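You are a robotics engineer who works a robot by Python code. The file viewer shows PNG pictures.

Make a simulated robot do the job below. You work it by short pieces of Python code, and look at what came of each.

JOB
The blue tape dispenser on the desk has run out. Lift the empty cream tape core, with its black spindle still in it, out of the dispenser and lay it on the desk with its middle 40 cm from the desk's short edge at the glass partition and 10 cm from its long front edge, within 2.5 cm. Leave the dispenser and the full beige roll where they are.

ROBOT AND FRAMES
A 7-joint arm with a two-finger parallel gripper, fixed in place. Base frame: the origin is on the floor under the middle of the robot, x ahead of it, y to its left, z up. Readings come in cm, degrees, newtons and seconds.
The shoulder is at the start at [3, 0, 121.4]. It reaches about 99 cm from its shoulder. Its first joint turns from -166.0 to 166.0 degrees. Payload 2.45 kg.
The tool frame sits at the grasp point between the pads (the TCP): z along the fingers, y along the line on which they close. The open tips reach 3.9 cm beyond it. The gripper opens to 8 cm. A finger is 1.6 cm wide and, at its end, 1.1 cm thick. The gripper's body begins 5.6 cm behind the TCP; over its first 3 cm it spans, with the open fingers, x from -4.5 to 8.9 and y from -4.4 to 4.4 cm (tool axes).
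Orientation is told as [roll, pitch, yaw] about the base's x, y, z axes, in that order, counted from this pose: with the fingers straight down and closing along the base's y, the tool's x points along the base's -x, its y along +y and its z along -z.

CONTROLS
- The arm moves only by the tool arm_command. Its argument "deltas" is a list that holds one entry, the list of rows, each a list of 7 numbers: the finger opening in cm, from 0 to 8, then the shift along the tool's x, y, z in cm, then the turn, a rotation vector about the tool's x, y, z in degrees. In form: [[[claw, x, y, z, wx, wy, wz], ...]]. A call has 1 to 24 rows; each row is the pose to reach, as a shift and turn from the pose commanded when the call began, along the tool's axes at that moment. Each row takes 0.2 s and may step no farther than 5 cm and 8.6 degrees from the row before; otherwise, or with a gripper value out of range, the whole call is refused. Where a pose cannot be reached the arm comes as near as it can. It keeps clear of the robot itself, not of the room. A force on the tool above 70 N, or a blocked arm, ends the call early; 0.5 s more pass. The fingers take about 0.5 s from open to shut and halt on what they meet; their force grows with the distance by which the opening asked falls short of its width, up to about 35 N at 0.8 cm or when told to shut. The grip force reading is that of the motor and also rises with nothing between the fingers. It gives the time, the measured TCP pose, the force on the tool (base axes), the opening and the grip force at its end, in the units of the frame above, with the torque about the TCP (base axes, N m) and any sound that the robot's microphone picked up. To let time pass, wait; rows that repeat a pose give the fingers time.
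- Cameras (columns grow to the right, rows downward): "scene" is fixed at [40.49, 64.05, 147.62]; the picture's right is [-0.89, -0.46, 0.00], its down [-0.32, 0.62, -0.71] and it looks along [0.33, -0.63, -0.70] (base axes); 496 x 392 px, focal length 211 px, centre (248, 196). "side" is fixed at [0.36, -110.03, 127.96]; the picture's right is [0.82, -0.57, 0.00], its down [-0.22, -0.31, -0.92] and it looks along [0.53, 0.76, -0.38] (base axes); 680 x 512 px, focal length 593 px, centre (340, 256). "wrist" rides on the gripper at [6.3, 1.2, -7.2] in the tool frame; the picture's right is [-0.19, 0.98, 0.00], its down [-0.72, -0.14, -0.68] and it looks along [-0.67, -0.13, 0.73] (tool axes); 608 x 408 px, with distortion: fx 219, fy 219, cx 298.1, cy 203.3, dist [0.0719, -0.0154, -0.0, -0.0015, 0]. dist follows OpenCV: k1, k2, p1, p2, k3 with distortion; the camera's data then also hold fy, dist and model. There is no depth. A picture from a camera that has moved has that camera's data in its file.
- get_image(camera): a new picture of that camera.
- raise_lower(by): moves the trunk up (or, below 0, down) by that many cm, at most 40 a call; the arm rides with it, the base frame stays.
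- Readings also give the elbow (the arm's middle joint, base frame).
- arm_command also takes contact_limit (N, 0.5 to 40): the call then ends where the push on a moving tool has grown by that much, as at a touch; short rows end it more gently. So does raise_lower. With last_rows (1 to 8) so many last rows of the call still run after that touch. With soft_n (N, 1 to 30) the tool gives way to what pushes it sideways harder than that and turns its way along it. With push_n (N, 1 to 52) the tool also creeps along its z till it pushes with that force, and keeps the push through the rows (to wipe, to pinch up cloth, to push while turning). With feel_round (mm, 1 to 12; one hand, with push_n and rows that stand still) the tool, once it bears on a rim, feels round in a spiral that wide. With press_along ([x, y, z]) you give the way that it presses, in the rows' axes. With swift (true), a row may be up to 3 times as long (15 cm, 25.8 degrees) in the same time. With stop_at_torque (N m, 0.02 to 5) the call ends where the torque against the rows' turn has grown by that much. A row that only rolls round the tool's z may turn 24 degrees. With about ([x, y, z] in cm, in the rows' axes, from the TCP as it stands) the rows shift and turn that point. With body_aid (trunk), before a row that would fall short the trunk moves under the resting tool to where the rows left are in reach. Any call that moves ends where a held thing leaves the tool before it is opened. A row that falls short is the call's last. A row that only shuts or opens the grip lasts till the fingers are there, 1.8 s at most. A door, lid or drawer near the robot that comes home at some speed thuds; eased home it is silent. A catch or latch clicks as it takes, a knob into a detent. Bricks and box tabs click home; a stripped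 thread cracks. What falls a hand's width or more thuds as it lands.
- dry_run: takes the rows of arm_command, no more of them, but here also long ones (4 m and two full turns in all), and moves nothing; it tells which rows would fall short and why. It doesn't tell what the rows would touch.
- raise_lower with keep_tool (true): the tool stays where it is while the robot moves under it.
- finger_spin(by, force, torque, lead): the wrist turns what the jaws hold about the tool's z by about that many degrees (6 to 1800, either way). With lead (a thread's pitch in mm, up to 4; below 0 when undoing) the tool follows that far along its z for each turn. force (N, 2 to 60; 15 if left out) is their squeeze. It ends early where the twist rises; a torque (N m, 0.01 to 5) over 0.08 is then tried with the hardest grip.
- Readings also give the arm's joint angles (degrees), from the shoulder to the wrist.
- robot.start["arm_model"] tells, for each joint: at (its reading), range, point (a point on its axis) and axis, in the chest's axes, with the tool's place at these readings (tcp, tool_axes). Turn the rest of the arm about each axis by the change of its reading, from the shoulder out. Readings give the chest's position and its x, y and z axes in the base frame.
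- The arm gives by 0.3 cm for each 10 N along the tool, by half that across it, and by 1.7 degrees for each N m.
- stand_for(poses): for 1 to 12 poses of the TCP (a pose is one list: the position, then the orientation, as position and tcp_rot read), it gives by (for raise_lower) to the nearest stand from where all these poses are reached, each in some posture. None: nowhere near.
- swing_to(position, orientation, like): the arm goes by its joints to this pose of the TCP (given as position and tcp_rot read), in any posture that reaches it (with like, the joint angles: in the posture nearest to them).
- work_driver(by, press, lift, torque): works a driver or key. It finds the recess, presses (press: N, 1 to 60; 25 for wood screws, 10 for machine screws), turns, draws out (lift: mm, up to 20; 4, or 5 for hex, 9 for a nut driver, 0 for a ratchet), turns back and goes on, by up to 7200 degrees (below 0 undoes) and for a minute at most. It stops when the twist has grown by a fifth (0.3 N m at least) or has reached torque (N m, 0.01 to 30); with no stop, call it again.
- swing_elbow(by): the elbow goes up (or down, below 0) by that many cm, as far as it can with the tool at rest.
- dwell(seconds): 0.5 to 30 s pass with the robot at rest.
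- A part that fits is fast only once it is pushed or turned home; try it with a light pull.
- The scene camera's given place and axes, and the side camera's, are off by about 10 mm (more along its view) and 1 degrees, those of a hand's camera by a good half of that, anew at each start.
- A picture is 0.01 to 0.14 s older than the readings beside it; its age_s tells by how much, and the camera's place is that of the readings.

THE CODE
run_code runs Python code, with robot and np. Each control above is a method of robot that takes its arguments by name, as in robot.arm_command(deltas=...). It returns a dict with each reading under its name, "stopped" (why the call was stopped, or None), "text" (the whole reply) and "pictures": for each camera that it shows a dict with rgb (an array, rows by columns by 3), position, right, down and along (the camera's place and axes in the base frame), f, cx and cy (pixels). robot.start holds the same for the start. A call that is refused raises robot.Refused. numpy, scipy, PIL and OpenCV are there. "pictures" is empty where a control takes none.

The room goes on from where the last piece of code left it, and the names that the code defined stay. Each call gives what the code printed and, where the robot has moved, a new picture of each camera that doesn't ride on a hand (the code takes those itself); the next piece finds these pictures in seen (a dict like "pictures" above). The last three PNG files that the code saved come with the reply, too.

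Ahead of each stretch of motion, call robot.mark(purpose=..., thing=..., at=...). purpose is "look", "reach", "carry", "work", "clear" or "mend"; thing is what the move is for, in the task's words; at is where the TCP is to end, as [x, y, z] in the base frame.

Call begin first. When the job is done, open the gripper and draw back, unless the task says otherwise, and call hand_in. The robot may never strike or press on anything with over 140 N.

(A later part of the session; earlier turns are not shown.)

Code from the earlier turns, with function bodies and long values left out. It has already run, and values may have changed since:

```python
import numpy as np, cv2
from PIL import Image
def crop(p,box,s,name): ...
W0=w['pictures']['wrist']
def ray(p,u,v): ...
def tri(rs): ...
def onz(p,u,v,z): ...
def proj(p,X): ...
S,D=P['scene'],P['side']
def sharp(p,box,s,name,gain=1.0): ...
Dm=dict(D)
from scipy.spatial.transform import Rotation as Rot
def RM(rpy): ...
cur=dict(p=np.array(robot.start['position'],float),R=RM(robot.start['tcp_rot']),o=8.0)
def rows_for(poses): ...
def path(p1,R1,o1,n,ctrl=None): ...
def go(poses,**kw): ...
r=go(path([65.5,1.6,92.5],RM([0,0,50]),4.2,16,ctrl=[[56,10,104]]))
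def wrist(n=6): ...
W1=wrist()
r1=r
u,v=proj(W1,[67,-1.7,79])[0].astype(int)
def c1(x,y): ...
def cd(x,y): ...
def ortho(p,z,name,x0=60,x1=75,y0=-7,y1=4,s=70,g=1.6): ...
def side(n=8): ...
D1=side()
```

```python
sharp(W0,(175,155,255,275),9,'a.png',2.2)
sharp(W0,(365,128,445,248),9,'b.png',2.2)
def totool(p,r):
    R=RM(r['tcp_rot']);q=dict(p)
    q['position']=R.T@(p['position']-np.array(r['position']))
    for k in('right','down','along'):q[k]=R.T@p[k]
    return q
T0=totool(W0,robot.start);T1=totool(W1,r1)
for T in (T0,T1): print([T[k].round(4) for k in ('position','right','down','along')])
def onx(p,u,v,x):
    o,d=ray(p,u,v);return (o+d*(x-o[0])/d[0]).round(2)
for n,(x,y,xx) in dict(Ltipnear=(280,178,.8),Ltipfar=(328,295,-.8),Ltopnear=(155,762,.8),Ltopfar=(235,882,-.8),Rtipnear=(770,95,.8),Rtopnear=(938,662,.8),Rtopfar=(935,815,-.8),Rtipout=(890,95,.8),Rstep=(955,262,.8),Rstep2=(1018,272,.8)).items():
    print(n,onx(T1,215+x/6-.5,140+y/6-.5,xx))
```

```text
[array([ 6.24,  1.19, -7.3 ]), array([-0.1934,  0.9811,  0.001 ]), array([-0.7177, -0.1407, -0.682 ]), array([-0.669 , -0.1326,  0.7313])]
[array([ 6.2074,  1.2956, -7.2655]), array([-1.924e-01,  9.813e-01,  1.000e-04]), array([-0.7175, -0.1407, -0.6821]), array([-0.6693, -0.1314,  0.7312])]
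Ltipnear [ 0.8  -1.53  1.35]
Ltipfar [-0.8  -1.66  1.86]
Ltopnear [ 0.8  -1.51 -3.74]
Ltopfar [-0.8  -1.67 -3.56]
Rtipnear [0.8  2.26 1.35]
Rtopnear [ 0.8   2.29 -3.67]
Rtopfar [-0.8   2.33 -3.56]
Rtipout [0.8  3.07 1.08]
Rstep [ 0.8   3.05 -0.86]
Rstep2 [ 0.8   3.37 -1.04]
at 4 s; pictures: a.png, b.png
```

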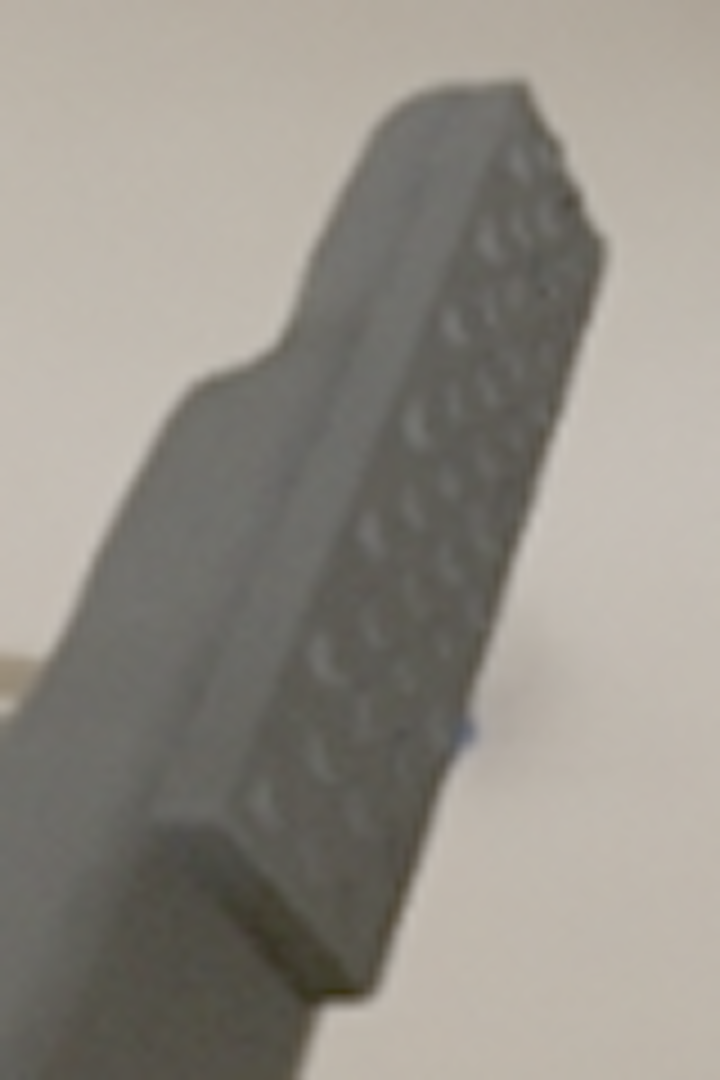

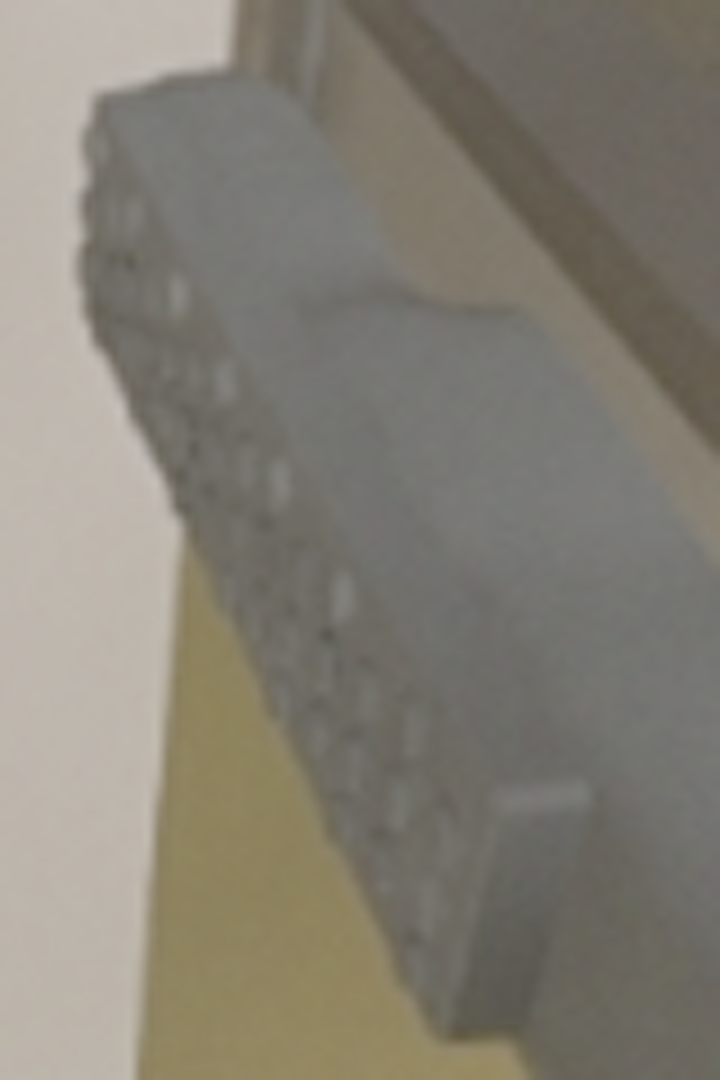

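```python
from scipy.optimize import least_squares
def px(o,s,x,y): return (o[0]+x/s-.5,o[1]+y/s-.5)
# finger features: (state, side, near, tip) -> pixel
FF=[(0,-1,1,1,px((175,155),9,524,80)),(0,-1,-1,1,px((175,155),9,606,245)),(0,-1,1,0,px((175,155),9,228,818)),(0,-1,-1,0,px((175,155),9,374,1002)),
    (0,1,1,1,px((365,128),9,99,93)),(0,1,-1,1,px((365,128),9,86,315)),(0,1,1,0,px((365,128),9,497,798)),(0,1,-1,0,px((365,128),9,443,1042)),
    (1,-1,1,1,px((215,140),6,280,178)),(1,-1,-1,1,px((215,140),6,328,295)),(1,-1,1,0,px((215,140),6,155,762)),(1,-1,-1,0,px((215,140),6,235,882)),
    (1,1,1,1,px((215,140),6,770,95)),(1,1,1,0,px((215,140),6,938,662)),(1,1,-1,0,px((215,140),6,935,815))]
def pert(p,x):
    q=dict(p);R=Rot.from_rotvec(x[3:6],degrees=True).as_matrix()
    q['position']=p['position']+x[:3]
    for k in('right','down','along'):q[k]=R@p[k]
    return q
OP=[8.0,4.21]
def res(x):
    T=pert(T0,x[:6]);L,z1,hw,e=x[6:10];out=[]
    for s,sd,nr,tp,uv in FF:
        zt=[3.9,z1][s]
        X=[nr*hw,sd*(OP[s]/2+e),zt-(0 if tp else L)]
        out+=list((proj(T,X)[0]-uv)/.5)
    out+=list(x[:3]/.6)+list(x[3:6]/.6)+[(hw-.8)/.05,e/.1]
    return out
s=least_squares(res,[0]*6+[5.5,2.5,.8,0]);print(s.x.round(2),np.round(s.fun,1))
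print(np.sqrt(np.diag(np.linalg.inv(s.jac.T@s.jac))).round(2))
for s_,sd,nr,tp,uv in FF[:8]: print(sd,nr,tp,onx(T0,*uv,.8*nr))
for rr,Dd,uvs in ((robot.start,D,[px((35,30),9,622,835),px((35,30),9,525,787)]),(r1,D,[px((270,150),16,665,712),px((270,150),16,290,703)])):
    Dt=totool(Dd,rr)
    for sd,uv in zip((-1,1),uvs):
        o,d=ray(Dt,*uv);print(tri([(o,d),(np.array([0,sd*(rr['opening']/2+.5),0]),np.array([0,0,1.]))]))
```

```text
[ 0.71 -0.15 -0.05 -0.25  0.48 -0.08  5.94  2.75  0.74  0.09] [ 0.1 -0.6  0.4  2.3 -0.9 -0.5  0.1 -0.6 -0.9  0.  -0.5 -2.5  0.8  1.4
 -0.4 -0.3  0.5 -0.4 -0.1  2.3 -0.4 -1.7  0.7 -0.2 -0.2 -0.5  0.6  2.1
 -0.2 -0.9  1.2 -0.3 -0.1 -0.4  0.8 -0.1 -1.2  0.9]
[0.05 0.03 0.08 0.1  0.22 0.16 0.04 0.01 0.01 0.02]
-1 1 1 [ 0.8  -3.29  2.34]
-1 -1 1 [-0.8  -3.54  2.92]
-1 1 0 [ 0.8  -3.28 -2.75]
-1 -1 0 [-0.8  -3.51 -2.55]
1 1 1 [0.8  3.8  2.37]
1 -1 1 [-0.8   3.88  2.71]
1 1 0 [ 0.8   3.82 -2.68]
1 -1 0 [-0.8   3.94 -2.52]
(array([-0.84, -4.7 ,  3.56]), [0.86, 0.86])
(array([-0.84,  4.31,  3.64]), [0.86, 0.86])
(array([-0.11, -3.37,  2.64]), [0.78, 0.78])
(array([-0.13,  1.9 ,  2.68]), [0.72, 0.72])
at 4 s; pictures: none, as the robot has not moved
```

```python
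from scipy.ndimage import map_coordinates
def edgepts(p,a,b,n=12,w=4,sign=0):
    g=np.asarray(p['rgb'],float)[...,2]
    a=np.array(a,float);b=np.array(b,float);t=(b-a)/np.linalg.norm(b-a);nn=np.array([-t[1],t[0]]);out=[]
    ss=np.arange(-w,w+.01,.1)
    for f in np.linspace(0,1,n):
        c=a+(b-a)*f
        prof=np.mean([map_coordinates(g,[(c[1]+k*t[1]+ss*nn[1]),(c[0]+k*t[0]+ss*nn[0])],order=3,mode='nearest') for k in(-2,-1,0,1,2)],0)
        d=np.abs(np.gradient(prof));out.append(c+ss[np.argmax(d)]*nn)
    return np.array(out)
E=[('side','f',edgepts(Dm,(122,232),(400,506),w=2)),('side','l',edgepts(Dm,(124,226),(304,192),w=2)),('side','b',edgepts(Dm,(316,193.5),(670,348),w=2.5)),
   ('scene','f',edgepts(S,(294,332),(362,118),w=2)),('scene','l',edgepts(S,(150,255),(288,334.5),w=2)),('scene','b',edgepts(S,(148,249),(280,115),w=3)),
   ('W0','f',edgepts(W0,(390,65.5),(10,141),w=3)),('W0','l',edgepts(W0,(396.5,70),(391,130),n=5,w=3)),('W0','l',edgepts(W0,(384,200),(379,260),n=5,w=3)),('W0','b',edgepts(W0,(372,266.5),(215,283),n=6,w=3)),('W0','b',edgepts(W0,(130,293),(10,308),n=5,w=3)),
   ('W1','b',edgepts(W1,(8,165),(205,240),n=8,w=4)),('W1','b',edgepts(W1,(268,265),(354,300),n=5,w=3)),('W1','l',edgepts(W1,(440,269),(600,203),n=8,w=4))]
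PT={'wf+':[('W1',c1(835,490)),('side',cd(390,330))],'wf-':[('W1',c1(665,335)),('side',cd(475,378))],
    'bf+':[('W1',(331,42)),('side',cd(85,585)),('scene',px((235,170),14,508,542))],
    'bb-':[('W1',c1(310,630)),('side',cd(935,555))],
    'roll':[('scene',px((235,170),14,515,228)),('side',(337.5,267.3))]}
TIPS=[(robot.start,0,-1,px((35,30),9,622,835)),(robot.start,0,1,px((35,30),9,525,787)),(r1,1,-1,px((270,150),16,665,700)),(r1,1,1,px((270,150),16,290,691))]
WS={'W0':(W0,robot.start),'W1':(W1,r1)}
def wcal(p,r,x):
    R=RM(r['tcp_rot']);return pert(p,np.r_[R@x[:3],R@x[3:6]])
def cams(x):
    C={k:wcal(p,r,x[:6]) for k,(p,r) in WS.items()}
    C['side']=pert(Dm,x[10:16]);C['scene']=pert(S,x[16:22]);return C
def res2(x,verbose=False):
    out=list(res(x[:10]));C=cams(x);zd,xf,xb,yl,th=x[22:27]
    out+=list(x[10:13]/1)+list(x[13:16]/1)+list(x[16:19]/1)+list(x[19:22]/1)
    Rz=Rot.from_euler('z',th,degrees=True).as_matrix();ex,ey=Rz[:,0],Rz[:,1];c=np.array([xf,yl,zd])
    Ls={'f':(c,ey),'l':(c,ex),'b':(c+ex*(xb-xf),ey)}
    for cn,ln,pts in E:
        p=C[cn];n=np.cross(Ls[ln][0]-p['position'],Ls[ln][1]);n/=np.linalg.norm(n)
        e=[ray(p,*uv)[1]@n*p['f']/.5 for uv in pts];out+=e
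        if verbose:print(cn,ln,np.round(e,1))
    for i,(k,ob) in enumerate(PT.items()):
        X=x[27+3*i:30+3*i];e=np.concatenate([(proj(C[cn],X)[0]-uv)/.6 for cn,uv in ob]);out+=list(e)
        if verbose:print(k,X.round(2),e.round(1))
    for rr,s_,sd,uv in TIPS:
        X=np.array(rr['position'])+RM(rr['tcp_rot'])@np.array([0,sd*(rr['opening']/2+.5),[3.9,x[7]][s_]])
        e=(proj(C['side'],X)[0]-uv)/.6;out+=list(e)
        if verbose:print('tip',e.round(1))
    return np.array(out)
def bundle():
    C0=cams(np.r_[s.x,np.zeros(12)])
    x0=np.r_[s.x,np.zeros(12),75,36,96,44.7,0,np.concatenate([tri([ray(C0[c],*uv) for c,uv in ob])[0] for ob in PT.values()])]
    b=least_squares(res2,x0,loss='soft_l1');res2(b.x,True)
    sd=np.sqrt(np.diag(np.linalg.inv(b.jac.T@b.jac)))
    print(b.x[:27].round(2));print(sd[:27].round(2));return b
B=bundle();C=cams(B.x)
ortho(C['W1'],79.2,'a.png')
def orthoy(p,y,name,x0=60,x1=75,z0=74,z1=84,s=70,g=1.6):
    xs=np.arange(x0,x1,1/s);zs=np.arange(z1,z0,-1/s)
    X,Z=np.meshgrid(xs,zs)
    uv=proj(p,np.stack([X.ravel(),np.full(X.size,y),Z.ravel()],1)).reshape(*X.shape,2).astype(np.float32)
    a=cv2.remap(np.asarray(p['rgb'],np.float32),uv[...,0],uv[...,1],cv2.INTER_CUBIC)
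    a=(255*(np.clip(a,0,255)/255)**(1/g)).astype(np.uint8).copy()
    for x in range(int(x0),int(x1)+1):
        cv2.putText(a,str(x),(int((x-x0)*s)-10,14),0,.5,(255,0,0),1)
        for z in range(int(z0),int(z1)+1): cv2.drawMarker(a,(int((x-x0)*s),int((z1-z)*s)),(255,0,0),0,7,1)
    for z in range(int(z0),int(z1)+1): cv2.putText(a,str(z),(4,int((z1-z)*s)+5),0,.5,(255,0,0),1)
    Image.fromarray(a).save(name)
orthoy(C['side'],-2.3,'b.png')
```

```text
side f [-0.2 -0.2  0.1 -0.1 -0.2  0.1 -0.1 -0.2  0.   0.1  0.2  0. ]
side l [ 0.   0.2  0.1  0.  -0.  -0.1 -0.2 -0.  -0.1  0.  -0.   0.1]
side b [ 0.1  0.2  0.  -0.1 -0.   0.1 -0.1  0.   0.1 -0.   0.  -0.1]
scene f [-0.1 -0.1 -0.1  0.1 -0.2  0.2  0.2 -0.   0.1  0.1  0.   0. ]
scene l [ 0.2 -0.   0.1  0.  -0.  -0.1  0.1  0.  -0.  -0.1  0.  -0. ]
scene b [-0.1 -0.   0.3  0.2 -0.  -0.1 -0.1 -0.2 -0.1 -0.1 -0.2 -0.1]
W0 f [ 0.1  0.1  0.   0.1 -0.3 -0.3  0.1  0.2  0.1 -0.1  0.   0.1]
W0 l [ 0.1  0.2  0.1  0.1 -0.2]
W0 l [-0.2 -0.3  0.1 -0.  -0.1]
W0 b [-0.  -0.3 -0.3  0.2 -0.1  0.1]
W0 b [-0.  -0.  -0.  -0.2 -0.2]
W1 b [-0.2 -0.1 -0.1  0.  -0.2  0.  -0.   0.1]
W1 b [0.1 0.2 0.3 0.2 0.1]
W1 l [ 0.  -0.  -0.1  0.  -0.1  0.   0.   0. ]
wf+ [64.22 -0.58 78.55] [-0.2  0.1 -0.8  0.1]
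wf- [64.23 -2.69 78.57] [-0.2  0.1 -0.5  0.1]
bf+ [60.63  1.09 75.34] [-0.2  0.  -0.5 -0.1  0.1  0.1]
bb- [70.21 -4.38 75.39] [ 0.2 -0.1  0.5 -0.2]
roll [ 66.22 -12.53  76.26] [ 0.1  0.2  0.1 -0.1]
tip [-0.4  0.7]
tip [-0.1  0. ]
tip [ 0.4 -0. ]
tip [ 1.3 -0.3]
[ 6.900e-01 -1.400e-01 -2.000e-02 -1.900e-01  5.000e-01 -2.000e-02
  5.920e+00  2.750e+00  7.400e-01  9.000e-02 -8.700e-01  4.200e-01
 -2.400e-01 -3.000e-02 -4.000e-02  3.100e-01 -4.700e-01  1.080e+00
  1.000e-02 -6.300e-01  3.100e-01  3.000e-01  7.500e+01  3.504e+01
  9.495e+01  4.498e+01 -1.200e-01]
[0.04 0.03 0.07 0.08 0.07 0.13 0.05 0.02 0.01 0.02 0.36 0.31 0.24 0.08
 0.09 0.15 0.58 0.29 0.42 0.21 0.42 0.16 0.09 0.07 0.13 0.09 0.14]
at 4 s; pictures: a.png, b.png
```

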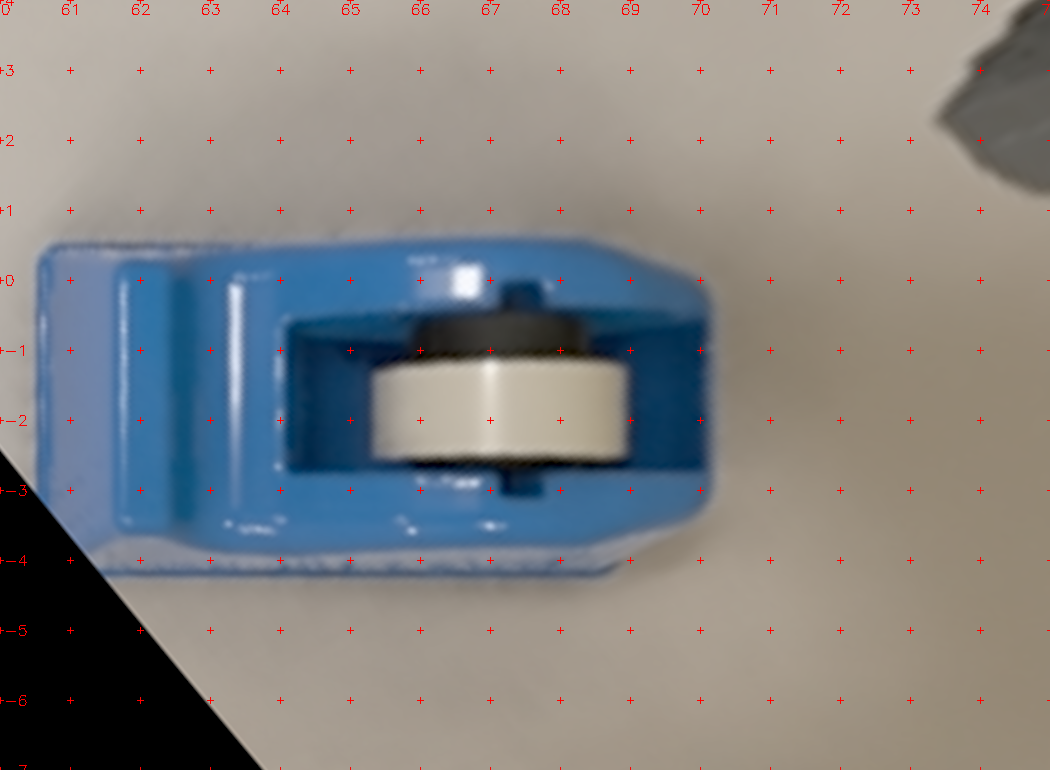

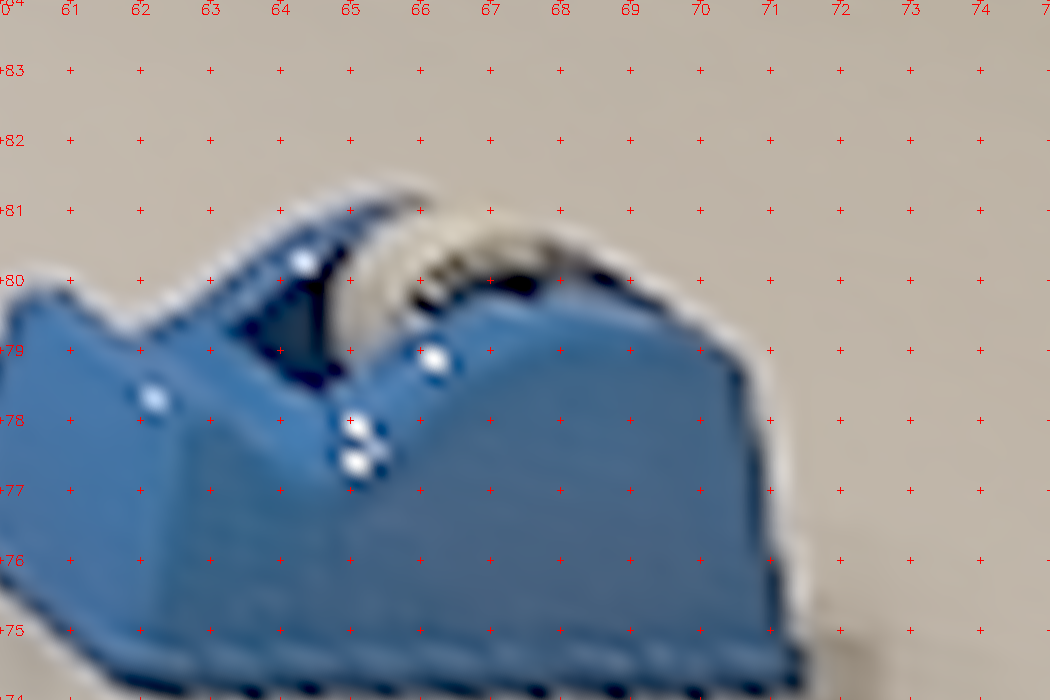

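```python
np.set_printoptions(suppress=True)
RG=Rot.from_euler('y',-7,degrees=True).as_matrix()@RM([0,0,90])
cc=np.array([67.2,-1.65,78.9])
ph=cc-6.1*RG[:,2];print(ph)
pp=path(ph,RG,3.7,10,ctrl=[ph-3*RG[:,2]])
dr=robot.dry_run(deltas=[rows_for(pp)])['text'];print(dr)
assert 'every row' in dr
robot.mark(purpose='reach',thing='empty cream tape core',at=[66.9,-1.65,81.3])
r2=go(pp);W2=wrist();D2=side()
sharp(W2,(0,0,608,408),2,'a.png',1.3)
sharp(W2,(235,90,375,210),8,'b.png',1.8)
ortho(wcal(W2,r2,B.x),78.9,'c.png')
```

```text
[66.45659701 -1.65       84.95453153]
every row is in reach
t: 6.7
position: [66.57, -1.87, 85.0]
tcp_rot: [-7.1, 0.2, 90.1]
contact_force: [-0.7, -0.8, 0.4]
ft_torque: [-0.03, 0.0, 0.0]
opening: 3.68
grasp_force: 0.1
joint angles: [9.3, 65.1, 11.4, 84.6, -23.5, 25.4, -74.5]
elbow: [41.08, -5.18, 135.15]
joints allow a turn about the tool's z of: [310.0, -120.0]
trunk travel left (down, up): [-24.2, 29.8]
chest position: [-0.18, -0.05, 121.35]
chest axes: [[1.0, -0.0002, -0.0003], [0.0002, 1.0, 0.0], [0.0003, 0.0, 1.0]]
at 7 s; pictures: scene, side, a.png, b.png, c.png
```

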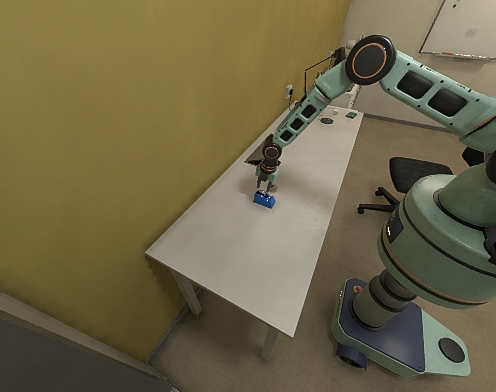

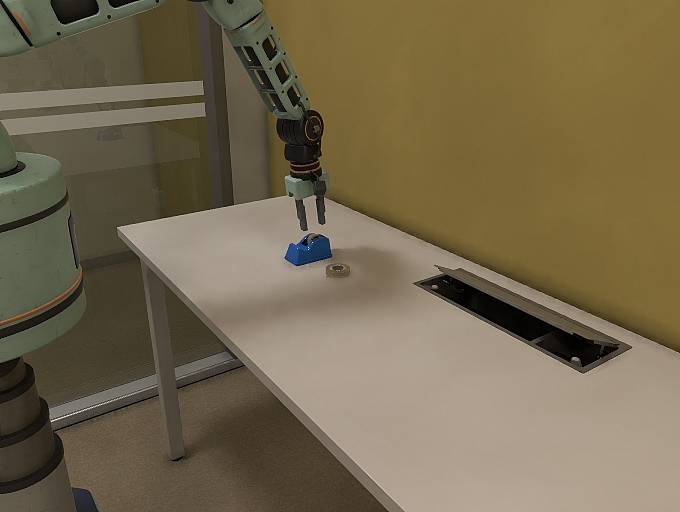

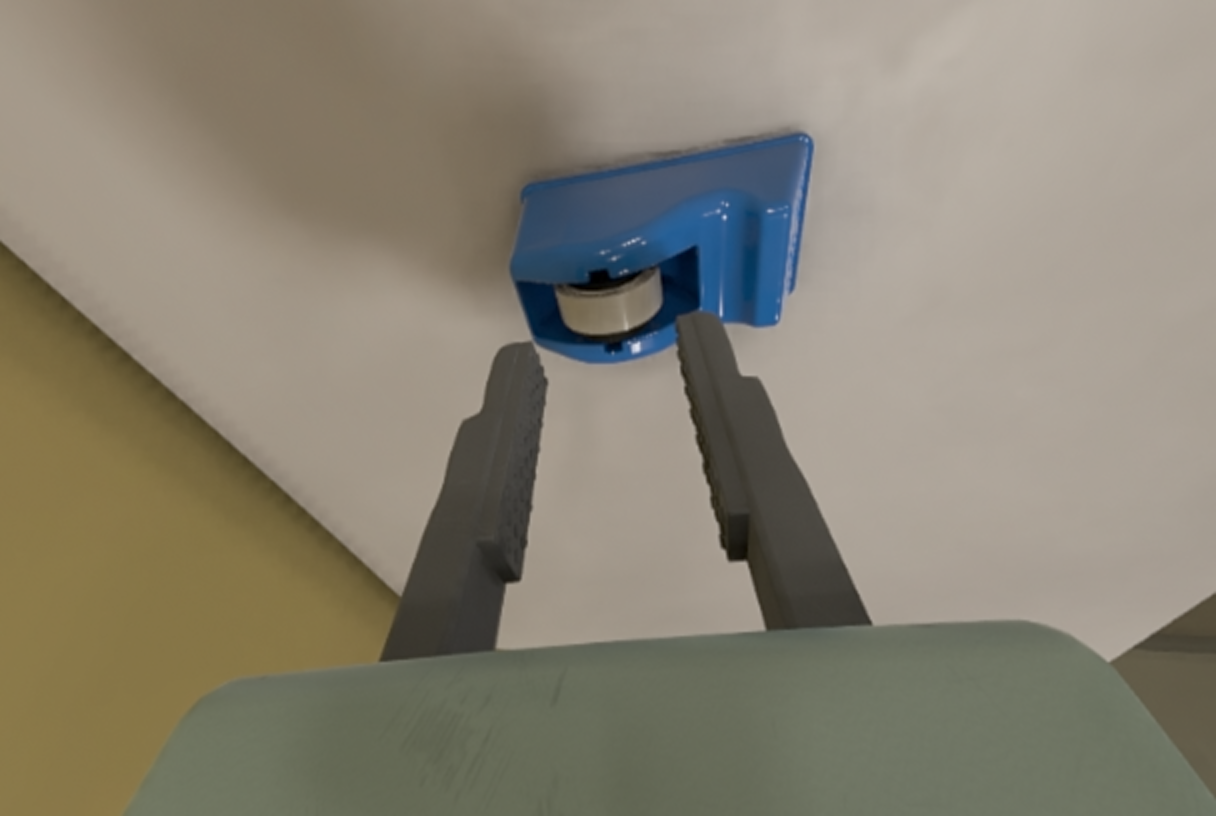

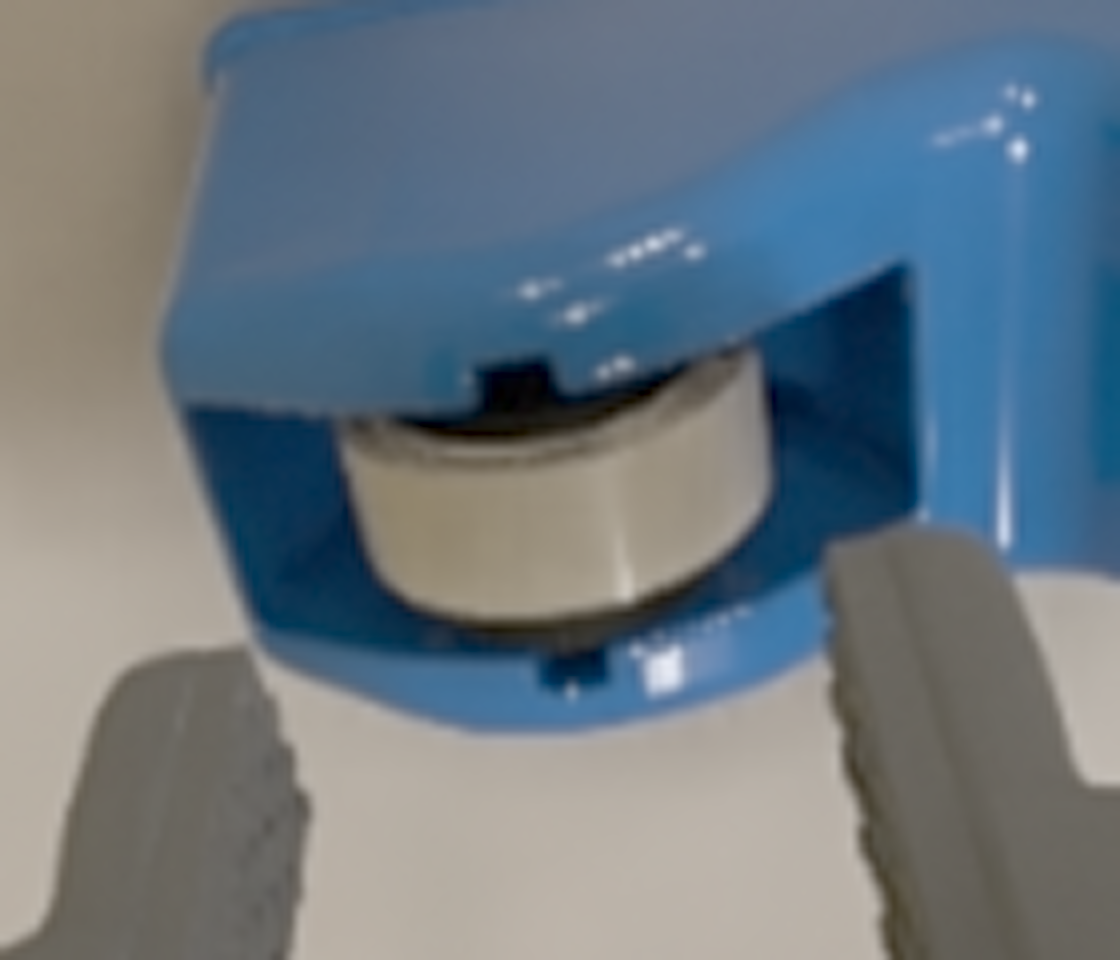

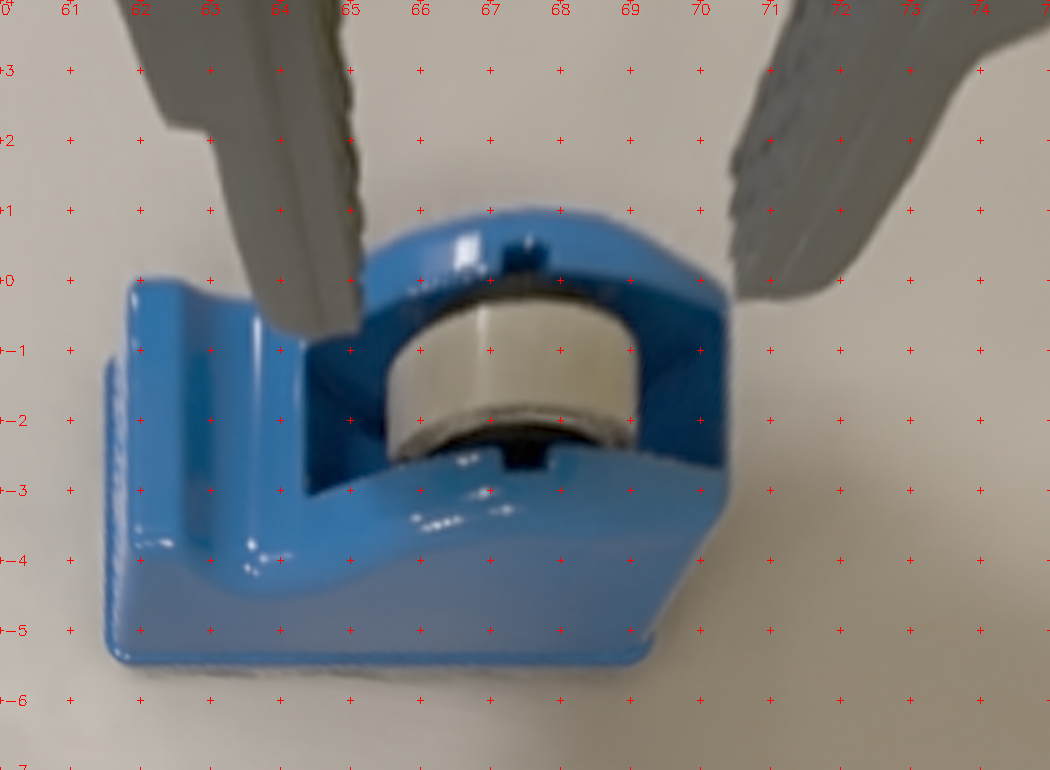

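```python
def c2(x,y): return px((235,90),8,x,y)
WS['W2']=(W2,r2)
PT['wf-'].append(('W2',c2(912,258)))
PT['wb-']=[('W1',c1(377,826)),('W2',c2(182,403))]
PT['wb+']=[('W1',c1(540,937)),('W2',c2(258,628))]
PT['s-']=[('W1',c1(460,610)),('W2',c2(510,360))]
PT['s+']=[('W1',c1(703,795)),('W2',c2(574,686))]
E+= [('W2','b',edgepts(W2,(6,126),(194,294),n=8,w=4))]
B=bundle();C=cams(B.x)
# core: fit a cylinder (axis y) to its edges
def circ(xc,zc,R,y): 
    a=np.linspace(0,2*np.pi,1440);return np.stack([xc+R*np.cos(a),np.full_like(a,y),zc+R*np.sin(a)],1)
obs=[('W2',1,c2(*q)) for q in [(400,603),(450,620),(520,625),(600,612),(680,582),(745,535)]]+[('W2',0,c2(*q)) for q in [(420,463),(500,468),(580,456),(660,425),(720,388)]]+[('W1',1,c1(*q)) for q in [(675,635),(633,700),(590,768)]]+[('W1',0,c1(*q)) for q in [(570,545),(530,612),(485,680)]]
sil=[('W2',c2(350,500)),('W2',c2(366,555)),('W2',c2(767,400)),('W2',c2(774,470)),('W1',c1(640,488)),('W1',c1(692,532)),('W1',c1(462,778)),('W1',c1(520,818))]
def rc(q):
    out=[]
    for cn,sd,uv in obs: out.append(np.min(np.linalg.norm(proj(C[cn],circ(q[0],q[1],q[2],q[3+sd]))-uv,axis=1)))
    for cn,uv in sil:
        o,d=ray(C[cn],*uv);n=np.cross(d,[0,1,0]);n/=np.linalg.norm(n);out.append((abs((np.array([q[0],0,q[1]])-o)@n)-q[2])*14)
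    return out
cf=least_squares(rc,[67.2,78.9,1.73,-2.55,-1.15],diff_step=1e-4);print('core',cf.x.round(2),np.round(cf.fun,1))
T2=totool(C['W2'],r2);R2=RM(r2['tcp_rot']);p2=np.array(r2['position'])
for n,(x,y,xx) in dict(Lnear=(248,648,.74),Lfar=(312,805,-.74),Rnear=(828,547,.74),Lout=(68,820,.74),Rout=(1050,680,.74)).items(): print(n,onx(T2,*c2(x,y),xx))
for i,k in enumerate(PT): print(k,(R2.T@(B.x[27+3*i:30+3*i]-p2)).round(2))
for y in cf.x[3:]: print('core',(R2.T@(np.array([cf.x[0],y,cf.x[1]])-p2)).round(2))
```

```text
side f [-0.3 -0.3 -0.  -0.1 -0.2  0.  -0.1 -0.2  0.   0.1  0.2  0.1]
side l [-0.   0.1  0.  -0.  -0.1 -0.1 -0.2 -0.  -0.1  0.  -0.   0.1]
side b [ 0.   0.1 -0.  -0.1 -0.   0.  -0.1  0.   0.1 -0.   0.1 -0. ]
scene f [-0.1 -0.1 -0.1  0.1 -0.2  0.2  0.2 -0.   0.1  0.1  0.   0. ]
scene l [ 0.2 -0.   0.1  0.  -0.  -0.1  0.   0.  -0.  -0.1  0.  -0. ]
scene b [-0.1 -0.   0.3  0.2 -0.  -0.1 -0.1 -0.2 -0.1 -0.1 -0.2 -0.1]
W0 f [ 0.2  0.2  0.1  0.2 -0.2 -0.2  0.2  0.2  0.1 -0.1  0.   0.1]
W0 l [ 0.1  0.2  0.1  0.1 -0.2]
W0 l [-0.1 -0.3  0.2  0.  -0. ]
W0 b [-0.  -0.3 -0.3  0.2 -0.1  0.1]
W0 b [ 0.1  0.1  0.1 -0.1 -0.1]
W1 b [-0.1 -0.   0.   0.1 -0.1  0.1  0.   0.1]
W1 b [0.1 0.2 0.3 0.2 0.1]
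W1 l [-0.  -0.1 -0.1  0.  -0.1 -0.   0.   0. ]
W2 b [-0.2 -0.1 -0.2 -0.   0.   0.1 -0.   0.1]
wf+ [64.24 -0.56 78.5 ] [-0.2  0.1 -1.   0.1]
wf- [64.34 -2.69 78.05] [-0.5 -0.5 -0.1  3.2 -0.1  0.9]
bf+ [60.66  1.1  75.29] [-0.3  0.  -0.7 -0.1  0.1  0.2]
bb- [70.25 -4.37 75.33] [ 0.2 -0.1  0.4 -0.2]
roll [ 66.27 -12.55  76.22] [ 0.1  0.2  0.1 -0. ]
wb- [70.34 -2.67 78.82] [-0.4  1.1  0.7 -0.3]
wb+ [70.26 -0.52 78.98] [-0.6  1.8  1.  -0.4]
s- [67.35 -3.05 79.6 ] [-0.1  0.2  0.2 -0.1]
s+ [67.33 -0.05 79.64] [-0.4  1.1  0.8 -0.3]
tip [-0.5  0.6]
tip [-0.2 -0.1]
tip [ 0.1 -0.3]
tip [ 1.  -0.5]
[ 0.67 -0.14  0.   -0.16  0.51 -0.04  5.91  2.75  0.74  0.08 -0.79  0.29
 -0.23 -0.03 -0.03  0.34 -0.47  1.07 -0.02 -0.63  0.3   0.33 74.96 35.06
 94.98 44.97 -0.09]
[0.04 0.02 0.06 0.07 0.06 0.13 0.04 0.02 0.01 0.02 0.36 0.29 0.24 0.08
 0.09 0.15 0.58 0.29 0.42 0.21 0.42 0.16 0.09 0.07 0.13 0.09 0.14]
core [67.34 78.55  1.8  -2.55 -1.2 ] [ 0.8  0.6  0.5  0.2  0.1  0.1  0.7  0.3  0.   0.3  0.2  0.3  0.7  0.7
  0.8  0.6  0.1  0.3  0.2  0.1  0.2 -0.1  0.  -0.3 -0.7]
Lnear [ 0.74 -2.02  2.75]
Lfar [-0.74 -1.99  2.84]
Rnear [0.74 1.91 2.79]
Lout [ 0.74 -2.99  1.14]
Rout [0.74 2.92 1.01]
wf+ [-1.33  3.11  6.16]
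wf- [0.79 3.08 6.62]
bf+ [-3.01  7.06  8.89]
bb- [ 2.48 -2.45 10.06]
roll [10.65  1.4   8.71]
wb- [ 0.79 -2.97  6.6 ]
wb+ [-1.37 -2.92  6.43]
s- [ 1.17 -0.11  5.46]
s+ [-1.84 -0.09  5.4 ]
core [0.66 0.03 6.49]
core [-0.69  0.03  6.49]
at 7 s; pictures: none, as the robot has not moved
```

```python
def line(dtool,n,o=None,first=None):
    o=cur['o'] if o is None else o
    p1=cur['p']+cur['R']@np.array(dtool,float)
    return path(p1,cur['R'],o,n,ctrl=None if first is None else [cur['p']+cur['R']@np.array(first,float)])
robot.mark(purpose='reach',thing='empty cream tape core',at=[67.0,-1.63,81.1])
r3=go(line([-.25,.07,3.0],7,first=[-.25,.07,1.5]),contact_limit=3)
W3=wrist()
sharp(W3,(235,110,375,230),8,'b.png',1.8)
ortho(wcal(W3,r3,B.x),78.6,'c.png')
D3=side();sharp(D3,(280,215,340,270),16,'a.png',1.6)
```

```text
t: 8.7
position: [66.59, -1.44, 82.09]
tcp_rot: [-7.0, 0.2, 90.1]
contact_force: [-0.4, 0.7, 0.4]
ft_torque: [0.0, -0.02, -0.01]
opening: 3.68
grasp_force: 0.0
joint angles: [8.4, 68.8, 10.8, 82.0, -23.8, 24.3, -73.9]
elbow: [41.88, -4.96, 132.34]
joints allow a turn about the tool's z of: [310.0, -120.0]
trunk travel left (down, up): [-24.2, 29.8]
chest position: [-0.21, -0.04, 121.35]
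chest axes: [[1.0, -0.0001, -0.0004], [0.0001, 1.0, 0.0], [0.0004, 0.0, 1.0]]
at 9 s; pictures: scene, side, b.png, c.png, a.png
```

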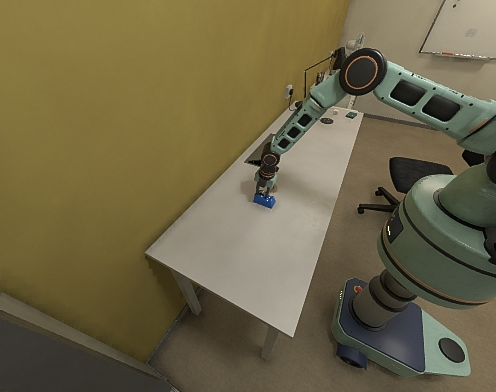

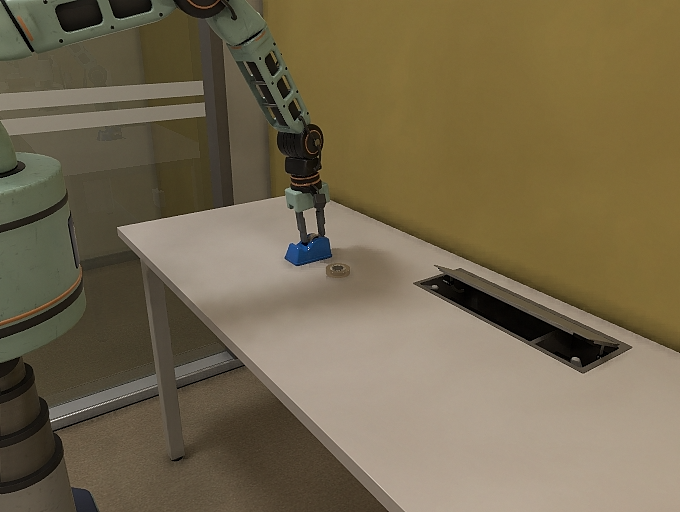

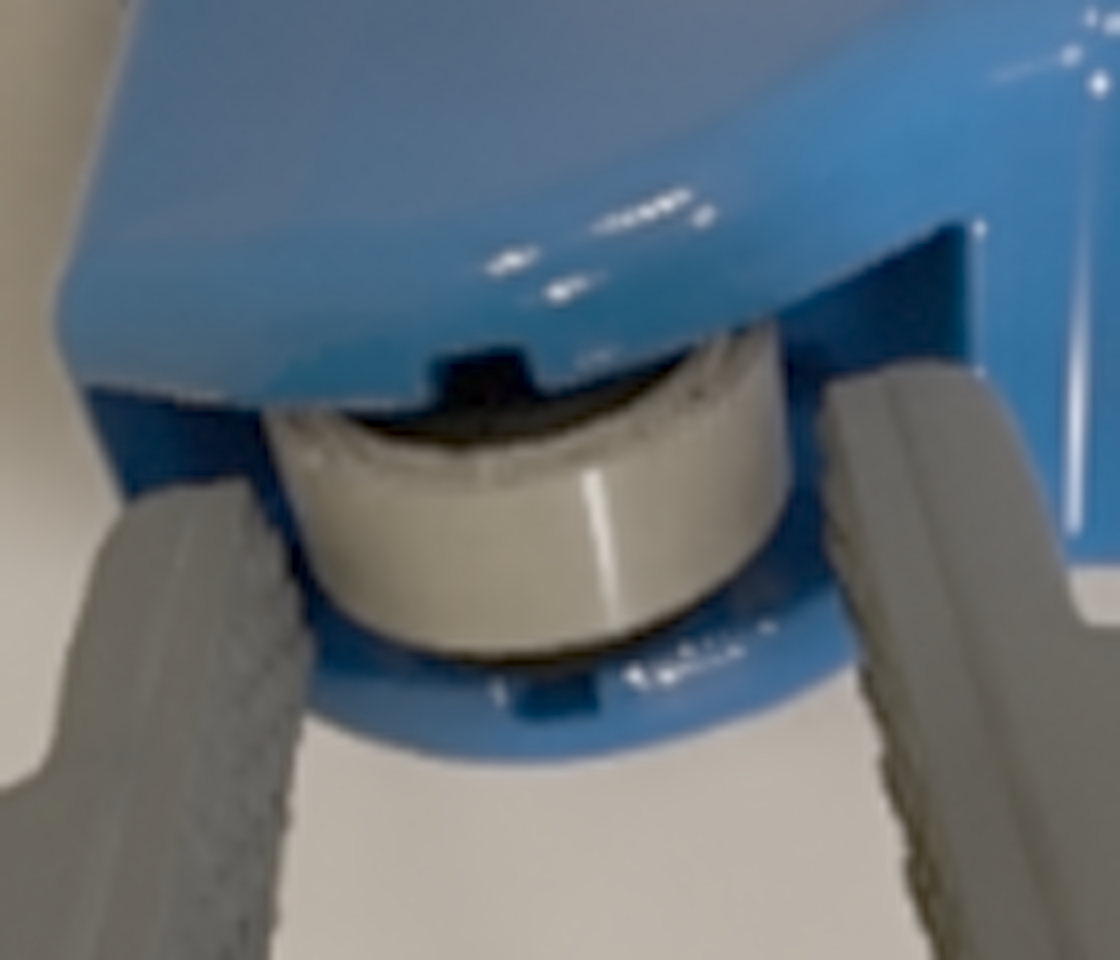

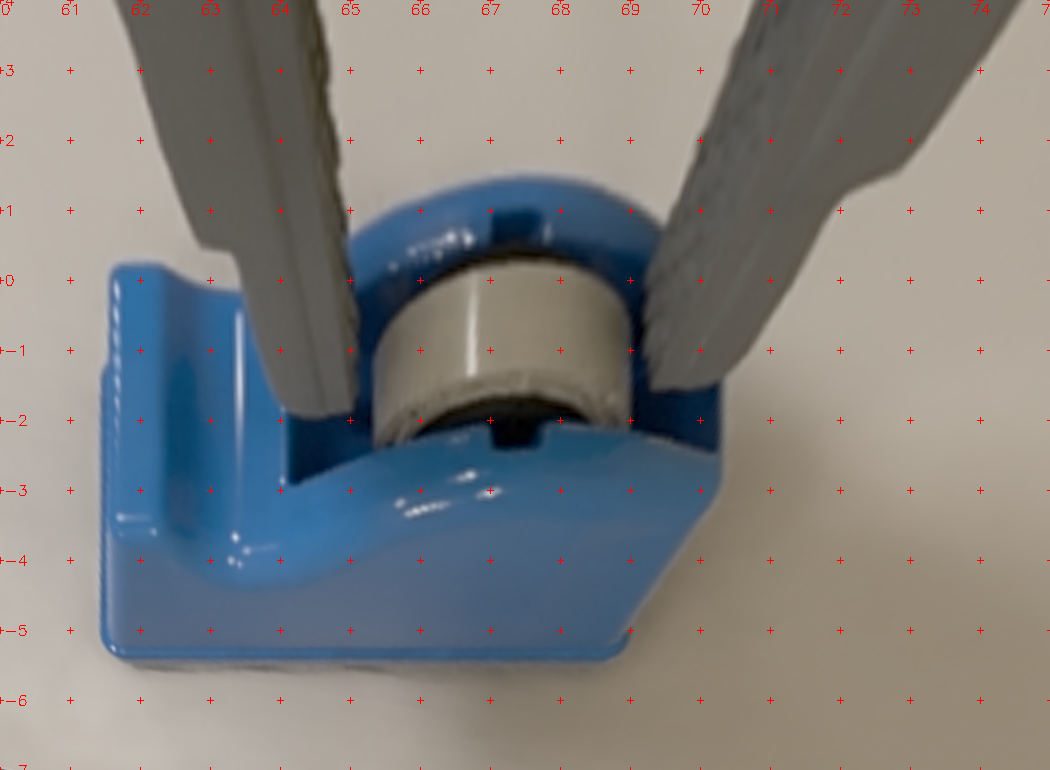

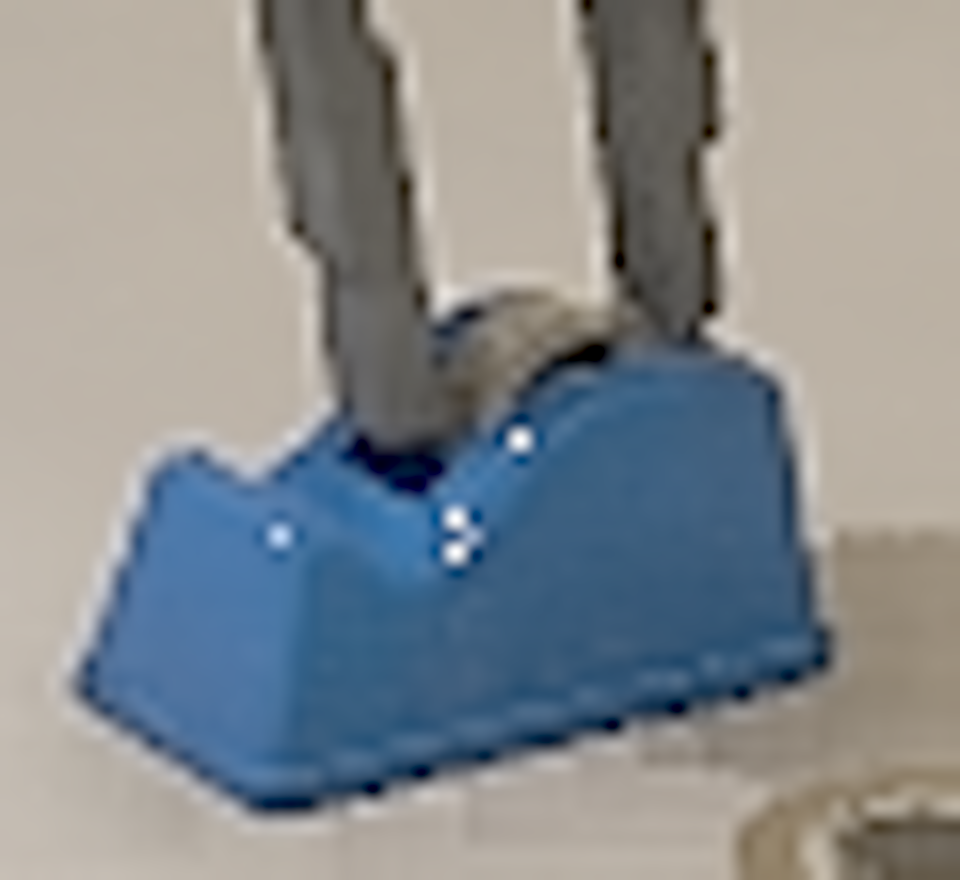

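```python
def c3(x,y): return px((235,110),8,x,y)
C3=wcal(W3,r3,B.x);C['W3']=C3
names=list(PT);XP={k:B.x[27+3*i:30+3*i] for i,k in enumerate(names)}
R3=RM(r3['tcp_rot']);p3=np.array(r3['position'])
for k,q,q2 in (('wf-',(966,218),(912,258)),('wb-',(83,385),(182,403)),('s-',(476,350),(510,360)),('s+',(557,716),(574,686))):
    a=onz(C3,*c3(*q),XP[k][2]);b=onz(C['W2'],*c2(*q2),XP[k][2])
    print(k,a.round(2),b.round(2),XP[k].round(2),'tool',(R3.T@(a-p3)).round(2))
obs=[('W3',1,c3(*q)) for q in [(340,618),(410,648),(500,658),(600,646),(690,605),(760,540)]]+[('W3',0,c3(*q)) for q in [(370,478),(480,487),(590,468),(690,415)]]
sil=[('W3',c3(*q)) for q in [(278,480),(298,550),(783,390),(790,460)]]
cf3=least_squares(lambda q:rc(q)+[(q[1]-78.55)*30],cf.x,diff_step=1e-4);print(cf3.x.round(2),np.round(cf3.fun,1))
for y in cf3.x[3:]: print('core',(R3.T@(np.array([cf3.x[0],y,cf3.x[1]])-p3)).round(2))
print(cur['p'])
```

```text
wf- [64.08 -2.66 78.05] [64.33 -2.73 78.05] [64.34 -2.69 78.05] tool [1.2  2.99 3.71]
wb- [70.13 -2.6  78.82] [70.37 -2.67 78.82] [70.34 -2.67 78.82] tool [ 1.15 -3.11  3.68]
s- [67.1  -2.99 79.6 ] [67.36 -3.05 79.6 ] [67.35 -3.05 79.6 ] tool [ 1.54 -0.2   2.54]
s+ [67.12  0.04 79.64] [67.36 -0.04 79.64] [67.33 -0.05 79.64] tool [-1.48 -0.23  2.49]
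[67.13 78.55  1.8  -2.49 -1.13] [ 0.1  0.2  0.1  0.5  0.1  0.6  0.8  0.1  0.7  0.  -0.1  0.3  0.1  0.1
 -0. ]
core [ 1.04 -0.1   3.58]
core [-0.32 -0.11  3.58]
[66.7527268  -1.4        81.96836222]
at 9 s; pictures: none, as the robot has not moved
```

```python
r4=go(line([.13,-.09,1.2],5,first=[.13,-.09,.5]),contact_limit=3)
W4=wrist()
sharp(W4,(235,120,375,240),8,'b.png',1.8)
ortho(wcal(W4,r4,B.x),78.6,'c.png')
```

```text
t: 10.2
position: [67.01, -1.43, 81.52]
tcp_rot: [-7.1, 0.2, 90.1]
contact_force: [-1.2, 0.1, 0.2]
ft_torque: [0.01, -0.06, 0.02]
opening: 3.68
grasp_force: 0.1
joint angles: [8.4, 69.6, 10.8, 81.1, -23.9, 24.4, -74.0]
elbow: [42.04, -4.87, 131.91]
joints allow a turn about the tool's z of: [310.0, -120.0]
trunk travel left (down, up): [-24.2, 29.8]
chest position: [-0.17, -0.04, 121.35]
chest axes: [[1.0, 0.0003, -0.0004], [-0.0003, 1.0, 0.0], [0.0004, 0.0, 1.0]]
stopped in row 5: the force on the tool changed by as much as was asked; the commanded pose now lies on the row's line, as far along as the tool got
at 10 s; pictures: scene, side, b.png, c.png
```

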